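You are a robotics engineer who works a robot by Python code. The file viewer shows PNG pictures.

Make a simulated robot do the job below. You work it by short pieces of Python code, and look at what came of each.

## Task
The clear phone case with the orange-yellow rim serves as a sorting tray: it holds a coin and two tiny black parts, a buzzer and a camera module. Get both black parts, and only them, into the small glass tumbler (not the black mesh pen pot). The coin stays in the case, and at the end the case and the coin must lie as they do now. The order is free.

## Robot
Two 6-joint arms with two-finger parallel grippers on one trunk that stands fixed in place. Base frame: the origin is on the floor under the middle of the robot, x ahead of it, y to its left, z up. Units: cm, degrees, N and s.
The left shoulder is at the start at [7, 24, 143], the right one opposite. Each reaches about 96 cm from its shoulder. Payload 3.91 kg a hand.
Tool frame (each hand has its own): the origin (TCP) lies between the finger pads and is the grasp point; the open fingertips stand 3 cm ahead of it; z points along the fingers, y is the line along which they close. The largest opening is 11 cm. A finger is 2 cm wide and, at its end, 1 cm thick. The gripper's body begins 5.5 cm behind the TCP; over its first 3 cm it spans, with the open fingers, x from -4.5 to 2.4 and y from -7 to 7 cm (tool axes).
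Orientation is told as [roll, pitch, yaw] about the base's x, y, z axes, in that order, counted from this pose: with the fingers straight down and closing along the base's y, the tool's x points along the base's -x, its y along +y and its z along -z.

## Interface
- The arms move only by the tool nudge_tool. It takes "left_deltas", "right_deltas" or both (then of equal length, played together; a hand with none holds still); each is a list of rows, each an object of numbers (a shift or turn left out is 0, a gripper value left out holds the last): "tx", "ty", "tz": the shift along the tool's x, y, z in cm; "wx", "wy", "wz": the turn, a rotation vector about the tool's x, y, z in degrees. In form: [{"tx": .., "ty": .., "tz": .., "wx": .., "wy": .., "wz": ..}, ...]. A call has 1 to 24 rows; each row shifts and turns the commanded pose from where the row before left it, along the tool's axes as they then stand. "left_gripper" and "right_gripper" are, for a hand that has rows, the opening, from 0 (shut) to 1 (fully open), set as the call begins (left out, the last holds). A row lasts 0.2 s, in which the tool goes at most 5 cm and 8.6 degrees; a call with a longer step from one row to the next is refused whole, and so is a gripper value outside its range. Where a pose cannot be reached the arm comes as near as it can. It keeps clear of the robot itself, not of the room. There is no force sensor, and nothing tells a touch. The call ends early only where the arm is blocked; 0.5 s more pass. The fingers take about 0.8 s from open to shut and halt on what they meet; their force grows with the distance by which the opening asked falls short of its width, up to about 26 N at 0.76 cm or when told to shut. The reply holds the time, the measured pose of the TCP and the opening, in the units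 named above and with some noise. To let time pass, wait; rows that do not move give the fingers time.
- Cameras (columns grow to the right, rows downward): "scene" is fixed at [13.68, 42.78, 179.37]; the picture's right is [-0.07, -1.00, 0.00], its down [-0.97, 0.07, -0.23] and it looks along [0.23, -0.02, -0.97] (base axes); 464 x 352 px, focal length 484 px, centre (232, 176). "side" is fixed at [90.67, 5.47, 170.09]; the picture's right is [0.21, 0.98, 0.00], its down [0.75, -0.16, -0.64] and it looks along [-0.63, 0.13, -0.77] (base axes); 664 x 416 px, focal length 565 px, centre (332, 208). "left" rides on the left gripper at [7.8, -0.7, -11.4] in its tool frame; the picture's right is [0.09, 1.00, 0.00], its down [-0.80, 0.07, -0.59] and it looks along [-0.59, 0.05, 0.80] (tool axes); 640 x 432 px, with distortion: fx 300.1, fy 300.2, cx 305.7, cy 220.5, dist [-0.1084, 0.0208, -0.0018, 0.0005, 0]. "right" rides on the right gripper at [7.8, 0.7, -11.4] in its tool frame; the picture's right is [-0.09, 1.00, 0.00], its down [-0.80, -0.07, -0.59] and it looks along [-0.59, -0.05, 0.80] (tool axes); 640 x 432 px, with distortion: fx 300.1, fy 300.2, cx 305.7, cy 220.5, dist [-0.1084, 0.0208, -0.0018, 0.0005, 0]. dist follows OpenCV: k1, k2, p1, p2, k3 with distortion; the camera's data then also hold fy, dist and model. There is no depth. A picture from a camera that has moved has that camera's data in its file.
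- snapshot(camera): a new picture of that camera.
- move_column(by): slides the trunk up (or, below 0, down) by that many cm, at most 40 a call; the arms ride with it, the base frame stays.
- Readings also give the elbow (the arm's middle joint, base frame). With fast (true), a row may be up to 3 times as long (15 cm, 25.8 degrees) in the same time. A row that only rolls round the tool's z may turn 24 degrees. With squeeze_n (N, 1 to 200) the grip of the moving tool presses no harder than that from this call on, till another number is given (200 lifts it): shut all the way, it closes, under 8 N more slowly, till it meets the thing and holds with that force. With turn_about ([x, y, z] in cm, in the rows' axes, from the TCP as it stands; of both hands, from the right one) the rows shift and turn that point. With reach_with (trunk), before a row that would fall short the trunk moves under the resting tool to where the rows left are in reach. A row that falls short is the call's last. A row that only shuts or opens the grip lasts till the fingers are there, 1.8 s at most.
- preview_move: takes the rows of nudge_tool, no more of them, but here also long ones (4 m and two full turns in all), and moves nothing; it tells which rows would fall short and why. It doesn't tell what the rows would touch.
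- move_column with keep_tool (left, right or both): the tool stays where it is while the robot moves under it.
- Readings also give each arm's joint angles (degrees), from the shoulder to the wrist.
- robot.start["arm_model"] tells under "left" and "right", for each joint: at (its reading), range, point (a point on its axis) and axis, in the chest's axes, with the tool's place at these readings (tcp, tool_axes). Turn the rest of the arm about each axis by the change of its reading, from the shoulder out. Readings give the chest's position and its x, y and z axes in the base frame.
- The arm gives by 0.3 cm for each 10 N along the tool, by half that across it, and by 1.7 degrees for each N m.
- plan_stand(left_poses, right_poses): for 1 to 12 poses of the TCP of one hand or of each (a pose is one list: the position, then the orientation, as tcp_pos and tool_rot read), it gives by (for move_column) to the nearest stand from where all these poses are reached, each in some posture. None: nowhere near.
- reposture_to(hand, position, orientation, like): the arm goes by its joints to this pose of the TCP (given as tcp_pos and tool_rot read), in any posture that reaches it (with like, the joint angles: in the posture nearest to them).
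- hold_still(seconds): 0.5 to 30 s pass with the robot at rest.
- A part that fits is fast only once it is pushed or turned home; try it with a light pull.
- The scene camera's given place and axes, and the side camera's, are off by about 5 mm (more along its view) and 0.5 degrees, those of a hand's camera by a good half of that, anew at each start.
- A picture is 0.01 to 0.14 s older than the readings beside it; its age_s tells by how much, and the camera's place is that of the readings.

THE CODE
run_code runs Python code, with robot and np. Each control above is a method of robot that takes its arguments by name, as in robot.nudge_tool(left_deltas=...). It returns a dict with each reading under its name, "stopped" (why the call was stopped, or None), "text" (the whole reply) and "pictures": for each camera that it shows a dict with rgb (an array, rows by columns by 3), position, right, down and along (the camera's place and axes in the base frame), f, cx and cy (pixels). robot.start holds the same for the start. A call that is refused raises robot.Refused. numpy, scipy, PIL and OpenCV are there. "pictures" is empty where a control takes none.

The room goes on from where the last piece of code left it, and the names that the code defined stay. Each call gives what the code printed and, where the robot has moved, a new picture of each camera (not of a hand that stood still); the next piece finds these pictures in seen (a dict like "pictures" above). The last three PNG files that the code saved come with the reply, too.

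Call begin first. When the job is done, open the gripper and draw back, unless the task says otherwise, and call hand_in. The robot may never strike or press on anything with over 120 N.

Request:
begin()

```text
The code runs in /workdir/runs/start0.
time: 0.0
left_tcp_pos: [46.42, 54.82, 107.43]
left_tool_rot: [0.0, 0.1, 0.1]
left_finger_gap: 11.0
left_joint angles: [4.9, 57.2, 0.0, 100.5, 58.4, -100.5, 8.9]
left_elbow: [10.82, 58.49, 121.27]
right_tcp_pos: [47.45, -23.93, 95.96]
right_tool_rot: [-0.1, 0.1, 0.0]
right_finger_gap: 10.99
right_joint angles: [6.2, 0.1, 0.0, 107.3, 0.2, -113.5, 0.1]
right_elbow: [13.46, -24.18, 102.47]
trunk travel left (down, up): [-92.5, 1.5]
chest position: [0.35, 0.16, 142.88]
chest axes: [[1.0, 0.0, -0.0021], [0.0, 1.0, -0.0014], [0.0021, 0.0014, 1.0]]
at 0 s; pictures: scene, right, left, side
```

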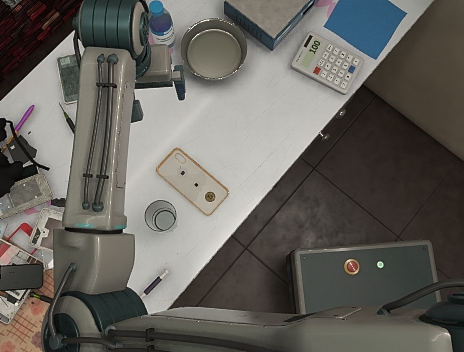

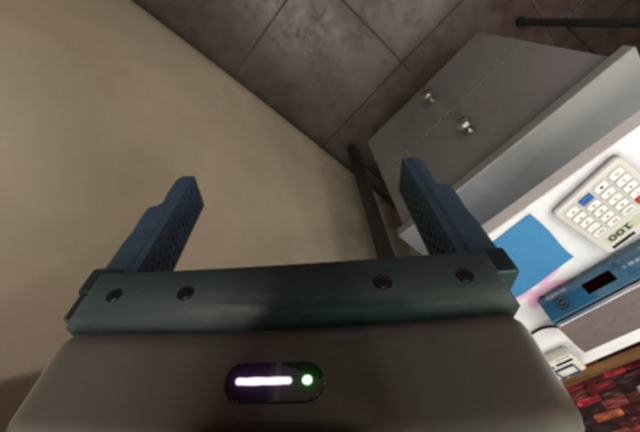

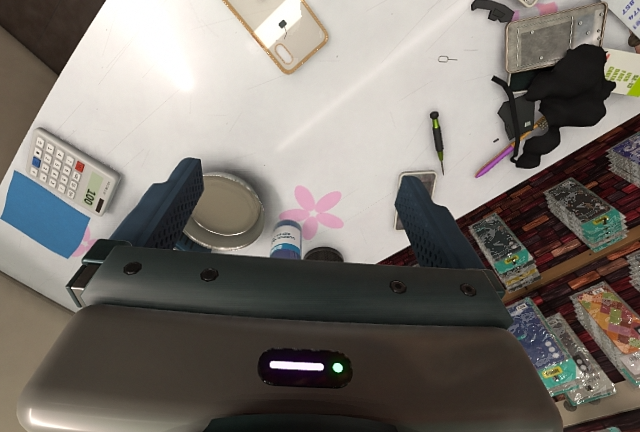

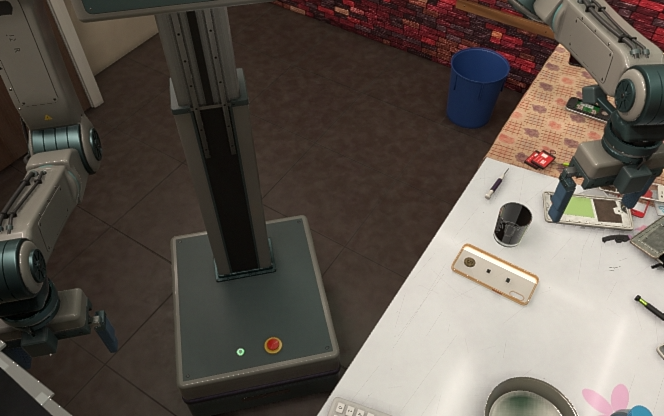

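```python
import cv2, json
from PIL import Image
print(robot.start.keys())
for k,v in robot.start.items():
    if k not in('pictures','text'): print(k, v)
P=robot.start['pictures']
for c,p in P.items():
    print(c,{k:(v if k!='rgb' else v.shape) for k,v in p.items()})
def crop(p,x0,y0,x1,y1,s,name):
    im=Image.fromarray(np.asarray(p['rgb']).astype(np.uint8)).crop((x0,y0,x1,y1))
    im=im.resize((int((x1-x0)*s),int((y1-y0)*s)),Image.BICUBIC); im.save(name)
crop(P['scene'],120,130,250,250,8,'a.png')
crop(P['side'],430,180,570,320,7,'b.png')
crop(P['left'],200,0,360,100,6,'c.png')
```

```text
dict_keys(['stopped', 'text', 'time', 'left_tcp_pos', 'left_tool_rot', 'left_finger_gap', 'left_joint angles', 'left_elbow', 'right_tcp_pos', 'right_tool_rot', 'right_finger_gap', 'right_joint angles', 'right_elbow', 'trunk travel left (down, up)', 'chest position', 'chest axes', 'pictures', 'arm_model'])
stopped None
time 0.0
left_tcp_pos [46.42, 54.82, 107.43]
left_tool_rot [0.0, 0.1, 0.1]
left_finger_gap 11.0
left_joint angles [4.9, 57.2, 0.0, 100.5, 58.4, -100.5, 8.9]
left_elbow [10.82, 58.49, 121.27]
right_tcp_pos [47.45, -23.93, 95.96]
right_tool_rot [-0.1, 0.1, 0.0]
right_finger_gap 10.99
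right_joint angles [6.2, 0.1, 0.0, 107.3, 0.2, -113.5, 0.1]
right_elbow [13.46, -24.18, 102.47]
trunk travel left (down, up) [-92.5, 1.5]
chest position [0.35, 0.16, 142.88]
chest axes [[1.0, 0.0, -0.0021], [0.0, 1.0, -0.0014], [0.0021, 0.0014, 1.0]]
arm_model {'left': {'at': [4.93, 57.24, 0.0, 100.48, 58.4, -100.46, 8.94], 'range': [[-66.0, 170.0], [-23.0, 147.0], [0.0, 0.0], [2.0, 144.0], [-164.0, 164.0], [-115.0, 115.0], [-172.0, 172.0]], 'point': [[6.7, 16.38, 0.11], [6.7, 23.8, 0.12], [7.29, 34.15, -6.5], [10.65, 58.31, -21.76], [22.29, 58.2, -20.66], [46.05, 54.45, -16.15], [46.07, 54.46, -21.65]], 'axis': [[0.0, -1.0, -0.0014], [0.9961, -0.0001, 0.088], [0.0, 0.0, 0.0], [0.074, -0.54, -0.8384], [-0.9709, 0.1531, -0.1843], [-0.1554, -0.9879, -0.0025], [-0.0031, -0.002, 1.0]], 'slides': [False, False, False, False, False, False, False], 'tcp': [46.11, 54.49, -35.15], 'tool_axes': [[-1.0, 0.0, -0.0031], [0.0, 1.0, 0.002], [0.0031, 0.002, -1.0]]}, 'right': {'at': [6.2, 0.11, 0.0, 107.35, 0.15, -113.49, 0.08], 'range': [[-66.0, 170.0], [-23.0, 147.0], [0.0, 0.0], [2.0, 144.0], [-164.0, 164.0], [-115.0, 115.0], [-172.0, 172.0]], 'point': [[6.7, -16.78, 0.06], [6.7, -24.2, 0.05], [8.06, -24.21, -12.18], [13.21, -24.22, -40.48], [24.56, -24.22, -37.69], [46.98, -24.22, -27.86], [47.0, -24.21, -33.36]], 'axis': [[0.0, -1.0, -0.0014], [-0.9939, 0.0002, -0.1101], [0.0, 0.0, 0.0], [-0.0002, -1.0, 0.0005], [0.9159, 0.0, 0.4014], [0.0009, -1.0, -0.0019], [0.0031, 0.0019, -1.0]], 'slides': [False, False, False, False, False, False, False], 'tcp': [47.04, -24.19, -46.86], 'tool_axes': [[-1.0, 0.0006, -0.0031], [0.0006, 1.0, 0.0019], [0.0031, 0.0019, -1.0]]}}
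scene {'position': array([ 13.68,  42.78, 179.37]), 'right': array([-0.0733, -0.9973,  0.    ]), 'down': array([-0.9711,  0.0713, -0.2277]), 'along': array([ 0.2271, -0.0167, -0.9737]), 'f': 483.6, 'cx': 232.0, 'cy': 176.0, 'age_s': 0.067, 'rgb': (352, 464, 3)}
right {'position': array([ 39.56, -23.17, 107.24]), 'right': array([ 8.830e-02,  9.961e-01, -2.000e-04]), 'down': array([ 0.8018, -0.071 ,  0.5934]), 'along': array([ 0.5911, -0.0525, -0.8049]), 'f': 300.1, 'cx': 305.7, 'cy': 220.5, 'fy': 300.2, 'dist': array([-0.1084,  0.0208, -0.0018,  0.0005,  0.    ]), 'model': 'radial', 'age_s': 0.04, 'rgb': (432, 640, 3)}
left {'position': array([ 38.87,  54.14, 118.75]), 'right': array([-0.0888,  0.996 , -0.0017]), 'down': array([0.8025, 0.0725, 0.5922]), 'along': array([ 0.59  ,  0.0513, -0.8058]), 'f': 300.1, 'cx': 305.7, 'cy': 220.5, 'fy': 300.2, 'dist': array([-0.1084,  0.0208, -0.0018,  0.0005,  0.    ]), 'model': 'radial', 'age_s': 0.026, 'rgb': (432, 640, 3)}
side {'position': array([ 90.67,   5.47, 170.09]), 'right': array([0.2105, 0.9776, 0.    ]), 'down': array([ 0.7515, -0.1618, -0.6396]), 'along': array([-0.6252,  0.1346, -0.7687]), 'f': 564.8, 'cx': 332.0, 'cy': 208.0, 'age_s': 0.06, 'rgb': (416, 664, 3)}
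at 0 s; pictures: a.png, b.png, c.png
```

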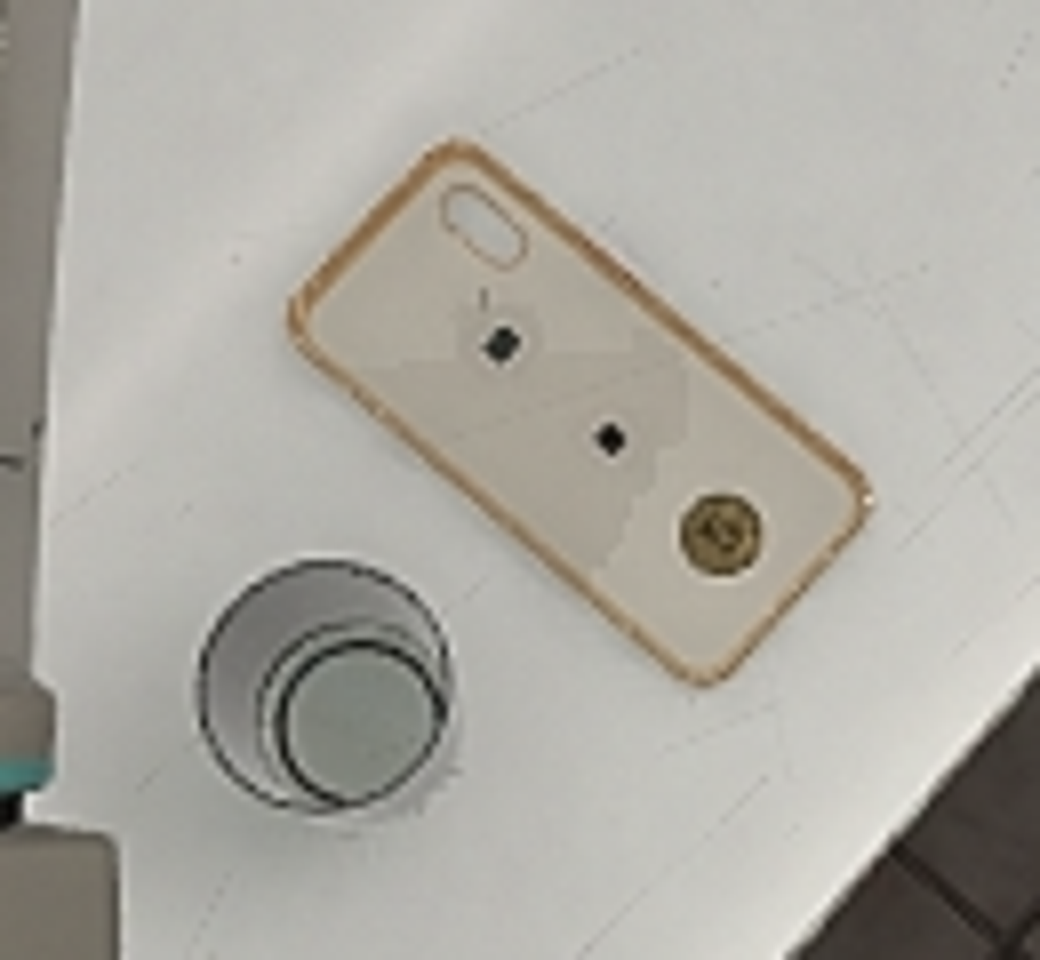

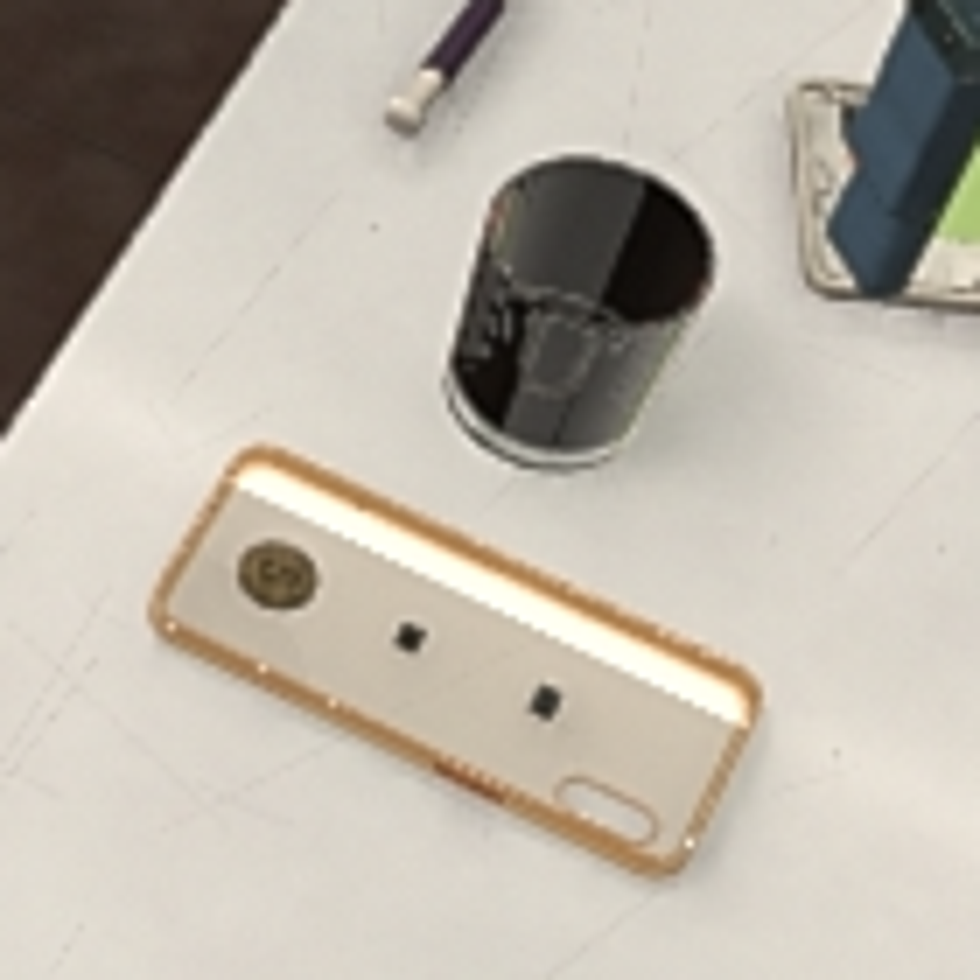

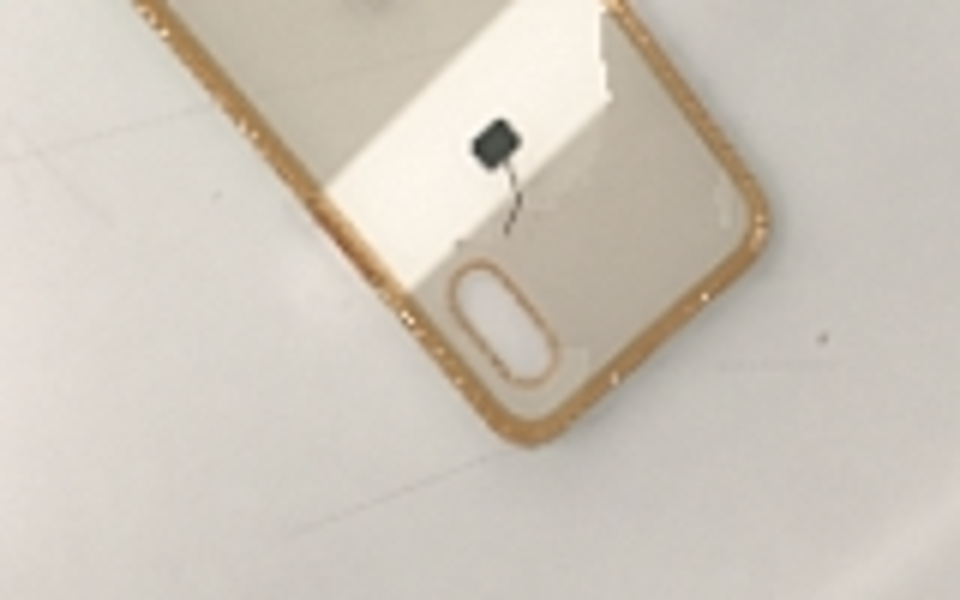

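```python
from scipy.spatial.transform import Rotation as Rot
def ray(p,u,v):
    if 'dist' in p:
        K=np.array([[p['f'],0,p['cx']],[0,p['fy'],p['cy']],[0,0,1.]])
        x,y=cv2.undistortPointsIter(np.array([[[u,v]]],float),K,np.array(p['dist'],float),None,None,(3,100,1e-10))[0,0]
    else:
        x,y=(u-p['cx'])/p['f'],(v-p['cy'])/p['f']
    d=x*np.array(p['right'])+y*np.array(p['down'])+np.array(p['along'])
    return np.array(p['position'],float),d/np.linalg.norm(d)
def tri(obs):
    A=np.zeros((3,3));b=np.zeros(3);rs=[]
    for p,u,v in obs:
        o,d=ray(p,u,v);M=np.eye(3)-np.outer(d,d);A+=M;b+=M@o;rs.append((o,M))
    X=np.linalg.solve(A,b)
    return X,[round(float(np.linalg.norm(M@(X-o))),2) for o,M in rs]
def onz(p,u,v,z):
    o,d=ray(p,u,v);return o+d*(z-o[2])/d[2]
def proj(p,X):
    q=np.array(X,float)-p['position']
    c=np.array([q@p['right'],q@p['down'],q@p['along']])
    x,y=c[0]/c[2],c[1]/c[2]
    if 'dist' in p:
        k1,k2,p1,p2,k3=p['dist'];r2=x*x+y*y;g=1+k1*r2+k2*r2*r2
        x,y=x*g+2*p1*x*y+p2*(r2+2*x*x),y*g+p1*(r2+2*y*y)+2*p2*x*y
    return np.array([p['cx']+p['f']*x,p['cy']+p.get('fy',p['f'])*y])
R0=np.diag([-1.,1,-1])
def Rof(rpy): return Rot.from_euler('xyz',rpy,degrees=True).as_matrix()@R0
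np.set_printoptions(precision=2,suppress=True)
S=lambda x,y:(P['scene'],120+x/8-.5,130+y/8-.5)
D=lambda x,y:(P['side'],430+x/7-.5,180+y/7-.5)
L=lambda x,y:(P['left'],200+x/6-.5,y/6-.5)
print('A',tri([S(502,344),D(545,702)]),tri([S(502,344),D(545,702),L(496,143)]))
print('B',tri([S(611,439),D(410,637)]))
print('coin',tri([S(721,535),D(278,574)]))
print('hole',tri([S(484,226),D(607,809),L(503,322)]))
print('glass top',tri([S(325,686),D(598,243)]))
print('glass bot',tri([S(362,722),D(545,390)]))
for n,a,b in [('c1',(455,142),(675,872)),('c2',(290,320),(760,690)),('c3',(705,688),(250,447)),('c4',(872,497),(150,620))]:
    print(n,tri([S(*a),D(*b)]))
```

```text
A (array([39.32, 51.77, 76.03]), [0.1, 0.1]) (array([39.78, 51.53, 76.5 ]), [0.59, 0.24, 0.73])
B (array([36.45, 48.94, 75.97]), [0.1, 0.1])
coin (array([33.58, 46.1 , 75.88]), [0.11, 0.11])
hole (array([43.21, 51.86, 76.37]), [0.6, 0.18, 0.69])
glass top (array([29.09, 56.03, 83.  ]), [0.1, 0.1])
glass bot (array([29.17, 56.07, 76.16]), [0.05, 0.05])
c1 (array([45.19, 52.85, 76.2 ]), [0.01, 0.01])
c2 (array([40.38, 57.57, 76.37]), [0.03, 0.03])
c3 (array([29.37, 46.78, 76.23]), [0.11, 0.11])
c4 (array([34.33, 41.94, 75.92]), [0.1, 0.1])
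at 0 s; pictures: none, as the robot has not moved
```

```python
last=robot.start
def pose(r=None):
    r=r or last
    return np.array(r['left_tcp_pos'],float),Rof(r['left_tool_rot'])
cmd=[*pose()]
def rows_to(p1,R1,p0,Rr0,step=3.,ast=6.):
    rv=Rot.from_matrix(Rr0.T@R1).as_rotvec()
    n=max(1,int(np.ceil(np.linalg.norm(p1-p0)/step)),int(np.ceil(np.degrees(np.linalg.norm(rv))/ast)))
    rows=[];Rc=Rr0
    for i in range(n):
        t=Rc.T@((p1-p0)/n);w=np.degrees(rv/n)
        rows.append(dict(tx=float(t[0]),ty=float(t[1]),tz=float(t[2]),wx=float(w[0]),wy=float(w[1]),wz=float(w[2])))
        Rc=Rc@Rot.from_rotvec(rv/n).as_matrix()
    return rows
def show(r):
    print('t',r['time'],'pos',r['left_tcp_pos'],'rot',r['left_tool_rot'],'gap',r['left_finger_gap'],'stop',r['stopped'])
def goto(p,rpy,step=3.,ast=6.,**kw):
    global last
    p0,Rr0=pose()
    rows=rows_to(np.array(p,float),Rof(rpy),p0,Rr0,step,ast)
    assert len(rows)<=24,len(rows)
    last=robot.nudge_tool(left_deltas=rows,**kw); show(last); return last
print(robot.preview_move(left_deltas=rows_to(np.array([39,51.,93]),Rof([0,0,45]),*pose()))['text'])
r=goto([39,51,93],[0,0,45]); print(r['text']); print(r['pictures'].keys())
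```

```text
every row is in reach
t 2.9 pos [39.09, 50.79, 93.25] rot [0.0, 0.1, 44.8] gap 11.0 stop None
time: 2.9
left_tcp_pos: [39.09, 50.79, 93.25]
left_tool_rot: [0.0, 0.1, 44.8]
left_finger_gap: 11.0
left_joint angles: [-12.3, 49.2, 0.0, 102.3, 47.9, -85.8, 54.1]
left_elbow: [3.15, 54.71, 116.49]
right_tcp_pos: [47.44, -23.93, 95.97]
right_tool_rot: [-0.1, 0.1, 0.0]
right_finger_gap: 10.99
right_joint angles: [6.3, 0.0, 0.0, 107.3, 0.0, -113.5, 0.0]
right_elbow: [13.55, -23.96, 102.21]
left joints allow a turn about the tool's z of: [220.0, -110.0]
trunk travel left (down, up): [-92.5, 1.5]
chest position: [0.3, 0.13, 142.88]
chest axes: [[1.0, 0.0, -0.0017], [0.0, 1.0, -0.0012], [0.0017, 0.0012, 1.0]]
dict_keys([])
at 3 s; pictures: scene, left, side
```

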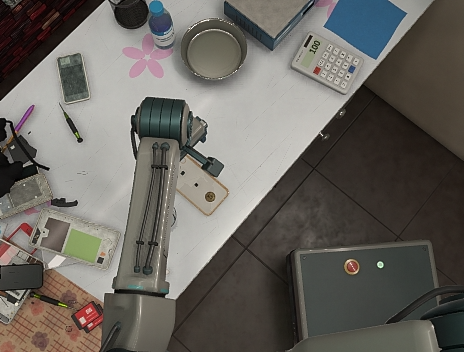

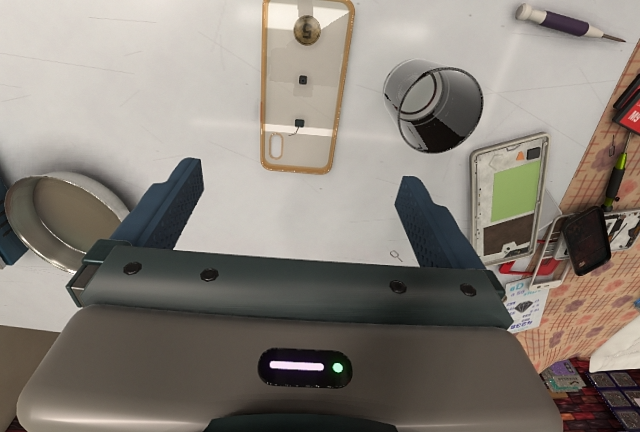

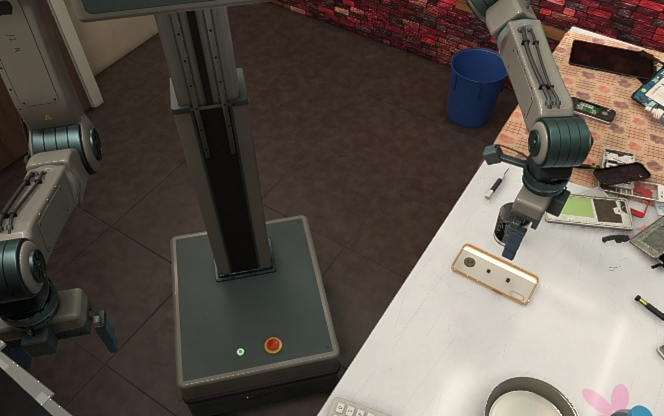

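```python
views=[]
def snap(c='left'):
    global last
    r=robot.snapshot(camera=c); p=r['pictures'][c]
    if c=='left': 
        p=dict(p); p['tcp']=np.array(r.get('left_tcp_pos',last['left_tcp_pos'])); p['rot']=r.get('left_tool_rot',last['left_tool_rot']); views.append(p)
    return p
p=snap(); print({k:v for k,v in p.items() if k!='rgb'})
goto([39,51,87],[0,0,45],left_gripper=0.3)
robot.hold_still(seconds=0.5)
p=snap(); crop(p,200,0,420,220,5,'a.png')
goto([37,49,83.5],[0,0,45])
robot.hold_still(seconds=0.5)
p=snap(); crop(p,200,0,420,220,5,'b.png')
```

```text
{'position': array([ 33.99,  44.91, 104.65]), 'right': array([-0.76,  0.65, -0.  ]), 'down': array([0.52, 0.62, 0.59]), 'along': array([ 0.38,  0.45, -0.81]), 'f': 300.1, 'cx': 305.7, 'cy': 220.5, 'fy': 300.2, 'dist': array([-0.11,  0.02, -0.  ,  0.  ,  0.  ]), 'model': 'radial', 'age_s': 0.023, 'tcp': array([39.09, 50.79, 93.25]), 'rot': [0.0, 0.1, 44.8]}
t 4.2 pos [38.94, 51.1, 86.95] rot [-0.1, -0.3, 45.2] gap 3.35 stop None
t 5.7 pos [36.91, 49.16, 83.55] rot [0.2, 0.1, 44.7] gap 3.35 stop None
at 6 s; pictures: scene, left, side, a.png, b.png
```

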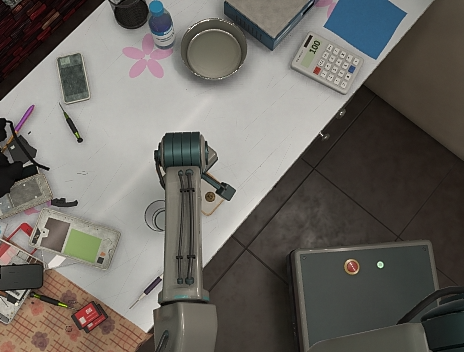

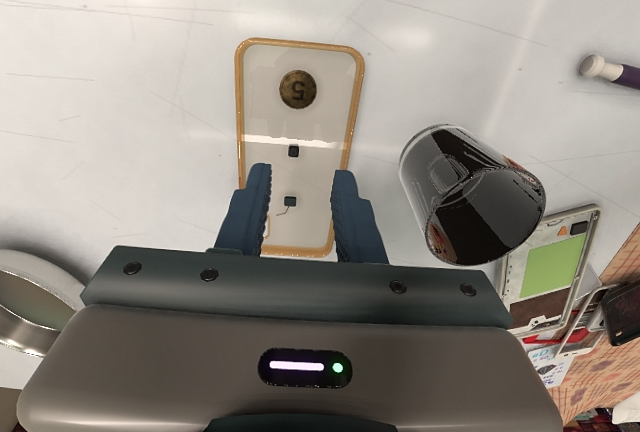

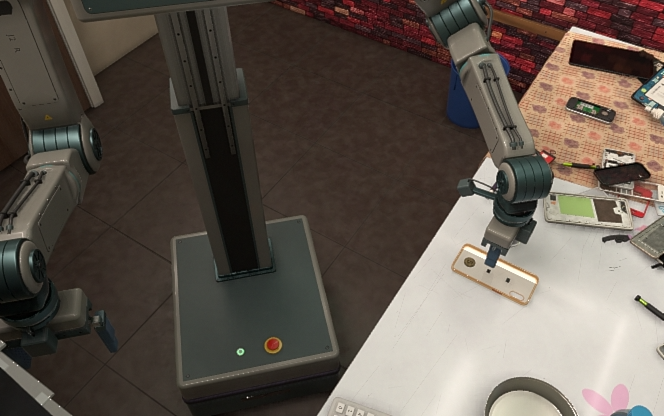

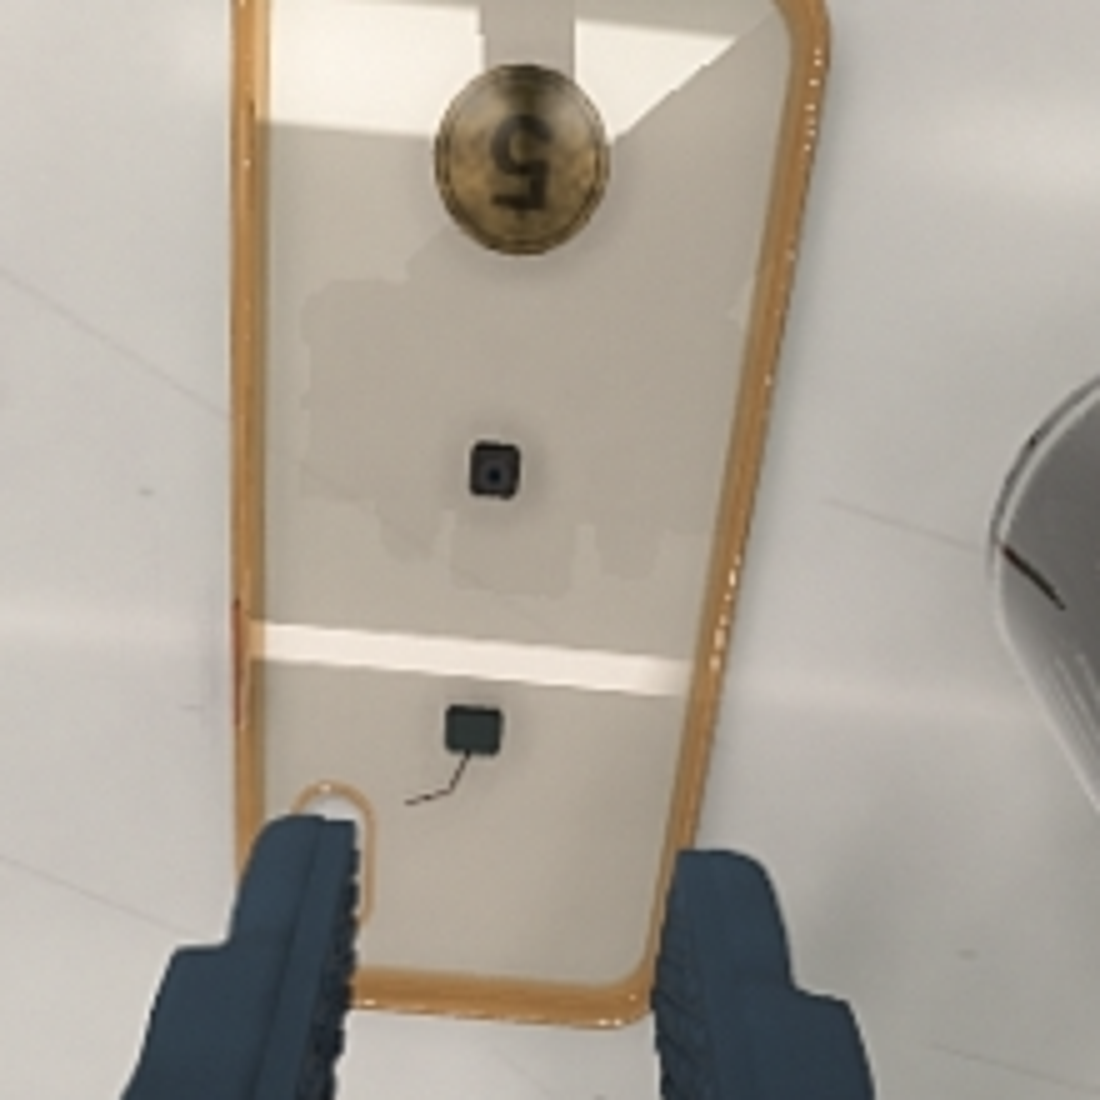

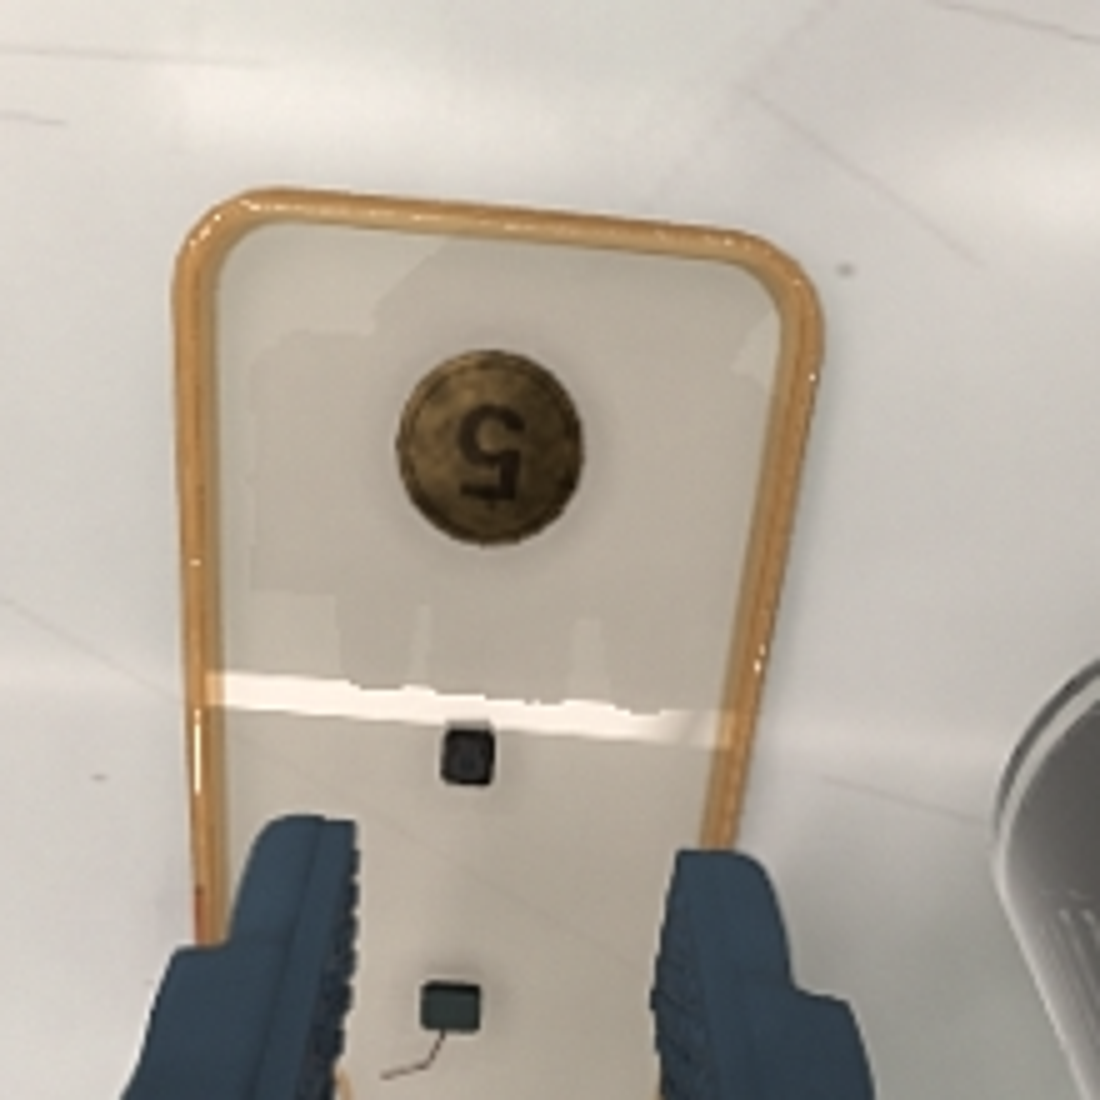

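```python
for pp,rr in [([43,55,84],[0,0,45]),([44,48,84],[0,0,45]),([41,49,85],[0,0,90]),([40,51,86],[0,0,130]),([40,51,85],[0,0,45]),([41,50,85],[0,0,0]),([34,46,84],[0,0,45])]:
    goto(pp,rr); robot.hold_still(seconds=0.5); snap()
ims=[np.asarray(v['rgb']).astype(np.uint8)[:300,100:540] for v in views]
while len(ims)%4: ims.append(np.zeros_like(ims[0]))
Image.fromarray(np.vstack([np.hstack(ims[i:i+4]) for i in range(0,len(ims),4)])).save('a.png')
for v in views: print(v['tcp'],v['rot'],v['position'],proj(v,[39.5,51.6,76.2]),proj(v,[36.5,48.9,76.2]))
```

```text
t 7.4 pos [42.95, 54.77, 83.8] rot [-0.2, 0.3, 45.1] gap 3.35 stop None
t 9.1 pos [43.96, 48.11, 84.01] rot [0.2, -0.3, 45.1] gap 3.35 stop None
t 11.8 pos [41.15, 49.0, 85.0] rot [0.0, 0.0, 89.9] gap 3.35 stop None
t 14.2 pos [39.97, 50.95, 86.03] rot [0.1, 0.5, 130.1] gap 3.35 stop None
t 18.3 pos [40.02, 51.02, 84.97] rot [0.4, 0.1, 45.1] gap 3.35 stop None
t 20.9 pos [40.87, 49.86, 85.01] rot [-0.1, 0.0, -0.1] gap 3.35 stop None
t 23.4 pos [34.11, 46.21, 83.9] rot [0.0, 0.1, 45.1] gap 3.35 stop None
[39.09 50.79 93.25] [0.0, 0.1, 44.8] [ 33.99  44.91 104.65] [307.27 116.32] [313.68  71.45]
[38.94 51.1  86.95] [-0.1, -0.3, 45.2] [33.8  45.03 98.27] [304.18 139.57] [312.36  85.37]
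[36.91 49.16 83.55] [0.2, 0.1, 44.7] [31.96 42.98 94.95] [301.91 194.66] [309.88 142.42]
[42.95 54.77 83.8 ] [-0.2, 0.3, 45.1] [37.93 48.74 95.26] [317.35  72.32] [329.68  -6.56]
[43.96 48.11 84.01] [0.2, -0.3, 45.1] [39.12 42.06 95.35] [390.9  140.97] [410.28  78.91]
[41.15 49.   85.  ] [0.0, 0.0, 89.9] [41.78 41.17 96.41] [324.45 174.02] [370.78 143.54]
[39.97 50.95 86.03] [0.1, 0.5, 130.1] [45.48 45.58 97.45] [303.95 144.19] [357.69 147.33]
[40.02 51.02 84.97] [0.4, 0.1, 45.1] [35.06 45.15 96.2 ] [312.76 139.56] [322.96  79.09]
[40.87 49.86 85.01] [-0.1, 0.0, -0.1] [33.2  49.29 96.37] [332.17 119.74] [295.43  68.83]
[34.11 46.21 83.9 ] [0.0, 0.1, 45.1] [29.   40.18 95.31] [296.77 235.09] [303.59 193.13]
at 24 s; pictures: scene, left, side, a.png
```

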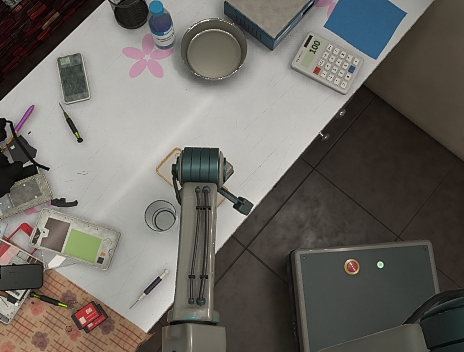

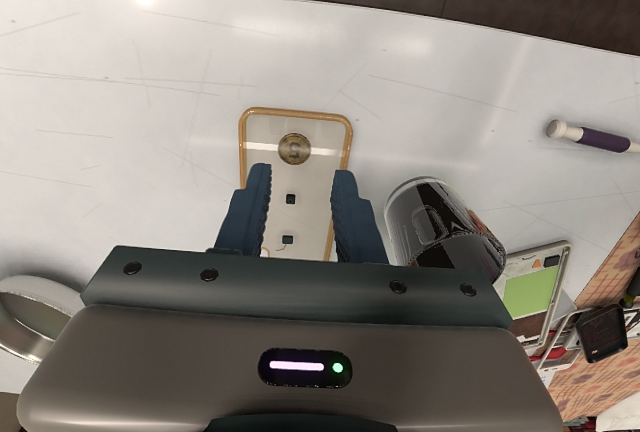

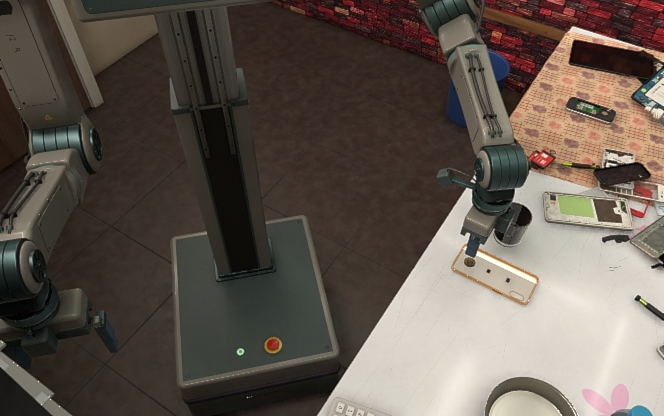

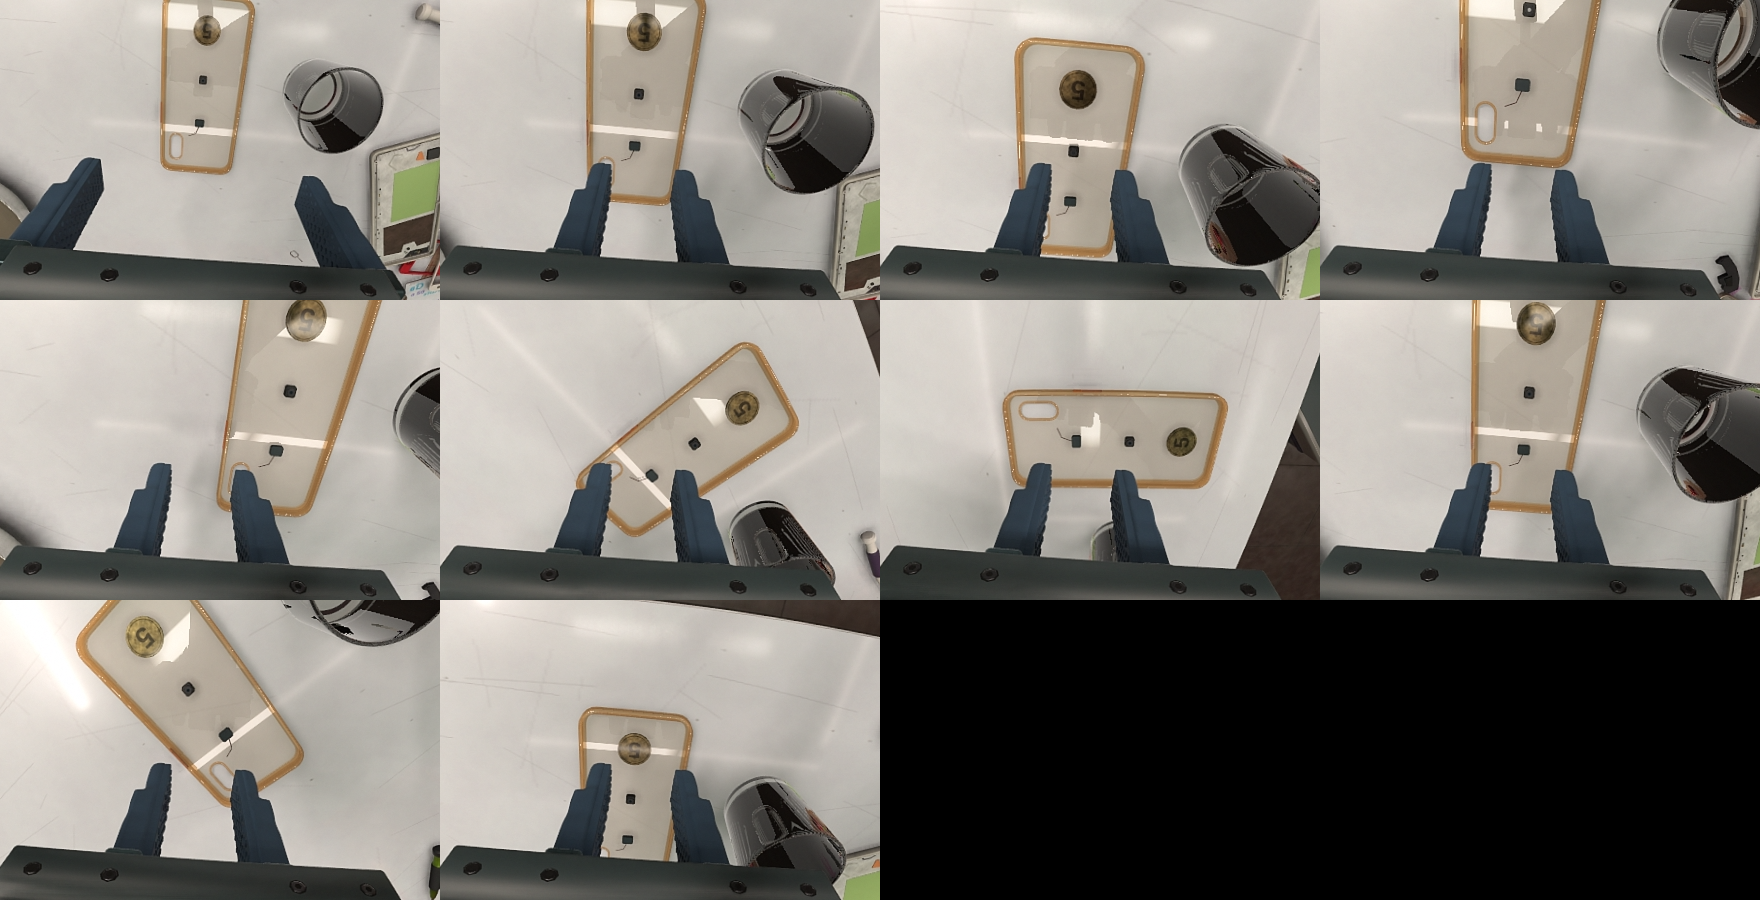

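```python
from scipy import ndimage as ndi
from scipy.optimize import least_squares
ap=[[(199,123),(203,80),(207,30)],[(634,146),(639,94),(644,32)],[(1070,201),(1073,151),(1078,89)],[(1522,85),(1529,9),None],
[(275,451),(290,391),None],[(651,475),(694,443),(742,407)],[(1076,441),(1129,441),(1181,441)],[(1523,450),(1529,392),(1536,324)],[(226,734),(188,689),(145,637)],[(627,839),(630,799),(634,749)]]
def blob(v,u0,v0,rad=11):
    g=np.asarray(v['rgb']).astype(float).mean(2)
    y0=max(0,int(v0)-rad);x0=int(u0)-rad
    w=g[y0:int(v0)+rad+1,x0:int(u0)+rad+1]
    bg=np.median(np.r_[w[0],w[-1],w[:,0],w[:,-1]]);fg=np.percentile(w,5)
    m=w<(bg+fg)/2
    m=ndi.binary_fill_holes(m); m=ndi.binary_opening(m,np.ones((3,3)))
    l,n=ndi.label(m);k=1+np.argmax(ndi.sum(m,l,range(1,n+1)))
    mm=ndi.binary_dilation(l==k)
    a=np.clip((bg-w)/(bg-fg)*1.4-0.2,0,1)*mm; a[ndi.binary_erosion(l==k)]=1
    cy,cx=ndi.center_of_mass(a);return x0+cx,y0+cy
def coin(v,u0,v0,rad=26):
    im=np.asarray(v['rgb']).astype(float)
    y0=max(0,int(v0)-rad);x0=int(u0)-rad
    w=im[y0:int(v0)+rad+1,x0:int(u0)+rad+1,2]
    m=ndi.binary_fill_holes(w<115); l,n=ndi.label(m);k=1+np.argmax(ndi.sum(m,l,range(1,n+1)))
    pts=np.argwhere(l==k)[:,::-1].astype(np.int32)
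    h=cv2.convexHull(pts);M=cv2.moments(h);return x0+M['m10']/M['m00'],y0+M['m01']/M['m00']
obs=[]
for i,a in enumerate(ap):
    for j,q in enumerate(a):
        if q is None: continue
        u=q[0]-440*(i%4)+100;vv=q[1]-300*(i//4)
        uv=(blob if j<2 else coin)(views[i],u,vv);obs.append((i,j,*uv))
for j in range(3): print(tri([(views[i],u,v) for i,jj,u,v in obs if jj==j]))
def corr(v,x):
    C=np.array([v['right'],v['down'],v['along']]).T
    C2=C@Rot.from_rotvec(np.radians(x[3:6])).as_matrix()
    w=dict(v);w['position']=np.array(v['position'])+Rof(v['rot'])@x[:3];w['right'],w['down'],w['along']=C2.T
    return w
def res(x):
    r=[]
    for i,j,u,v in obs: r+=list((proj(corr(views[i],x),x[6+3*j:9+3*j])-[u,v])/0.5)
    return np.r_[r,x[:3]/0.3,x[3:6]/0.3]
s=least_squares(res,np.r_[np.zeros(6),39.5,51.6,76.2,36.5,48.9,76.2,33.6,46.1,76])
print(s.x[:6],s.x[6:].reshape(3,3)); print(np.sqrt(np.diag(np.linalg.inv(s.jac.T@s.jac))))
for o,r in zip(obs,res(s.x)[:-6].reshape(-1,2)*.5): print(o[:2],np.array(o[2:]),r)
```

```text
(array([40.43, 51.47, 76.47]), [0.03, 0.11, 0.15, 0.18, 0.23, 0.16, 0.36, 0.18, 0.23, 0.22])
(array([37.67, 48.74, 76.38]), [0.03, 0.11, 0.15, 0.15, 0.22, 0.19, 0.36, 0.18, 0.23, 0.23])
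(array([34.85, 45.99, 76.36]), [0.06, 0.06, 0.17, 0.21, 0.3, 0.2, 0.23, 0.26])
[ 0.57  0.28 -0.17 -0.24 -0.14 -0.45] [[40.18 51.48 76.01]
 [37.34 48.64 75.94]
 [34.49 45.83 75.73]]
[0.05 0.06 0.29 0.14 0.14 0.11 0.02 0.02 0.3  0.02 0.02 0.3  0.02 0.02
 0.3 ]
(0, 0) [299.08 122.66] [0.09 0.24]
(0, 1) [302.57  79.6 ] [ 0.06 -0.09]
(0, 2) [306.5  30.6] [ 0.5  -0.54]
(1, 0) [294.21 145.58] [-0.4   1.56]
(1, 1) [298.47  93.54] [-0.47  1.69]
(1, 2) [303.96  31.97] [-0.37  1.63]
(2, 0) [289.69 200.87] [0.95 0.05]
(2, 1) [293.22 150.88] [0.98 0.17]
(2, 2) [297.67  89.18] [1.54 0.37]
(3, 0) [302.16  84.67] [1.37 0.39]
(3, 1) [308.86   9.29] [1.33 1.14]
(4, 0) [375.71 150.21] [ 0.23 -0.06]
(4, 1) [389.58  90.83] [ 0.33 -0.05]
(5, 0) [311.42 175.08] [ 0.73 -0.17]
(5, 1) [354.09 143.35] [ 0.94 -0.34]
(5, 2) [401.68 107.61] [ 0.78 -0.12]
(6, 0) [295.8  140.85] [-0.2 -0.2]
(6, 1) [348.95 141.11] [-0.17 -0.08]
(6, 2) [400.88 141.47] [-0.65  0.08]
(7, 0) [303.25 149.37] [-2.42 -1.26]
(7, 1) [308.87  92.25] [-2.53 -1.81]
(7, 2) [315.77  23.19] [-2.24 -2.14]
(8, 0) [325.4  134.08] [-0.15 -0.33]
(8, 1) [287.93  88.73] [-0.32 -0.56]
(8, 2) [244.07  35.91] [0.83 0.1 ]
(9, 0) [287.07 239.15] [-0.41  0.01]
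(9, 1) [290.15 198.54] [-0.47  0.19]
(9, 2) [294.07 148.58] [-0.11  0.25]
at 24 s; pictures: none, as the robot has not moved
```

```python
def tile(items,s,name,cols=4):
    ims=[]
    for v,u0,v0,h in items:
        a=np.asarray(v['rgb']).astype(np.uint8)
        im=Image.fromarray(a).crop((u0-h,v0-h,u0+h,v0+h)).resize((2*h*s,2*h*s),Image.BICUBIC)
        a=np.asarray(im).astype(float); a=(255*(a/255)**0.65).astype(np.uint8)
        ims.append(a)
    while len(ims)%cols: ims.append(np.zeros_like(ims[0]))
    Image.fromarray(np.vstack([np.hstack(ims[i:i+cols]) for i in range(0,len(ims),cols)])).save(name)
tile([(views[0],190,175,25),(views[0],410,190,25),(views[3],262,180,25),(views[3],342,185,25)],12,'a.png',2)
tile([(views[i],int(u),int(v),14) for i,j,u,v in obs if j==0],12,'b.png',5)
tile([(views[i],int(u),int(v),14) for i,j,u,v in obs if j==1],12,'c.png',5)
```

```text
at 24 s; pictures: a.png, b.png, c.png
```

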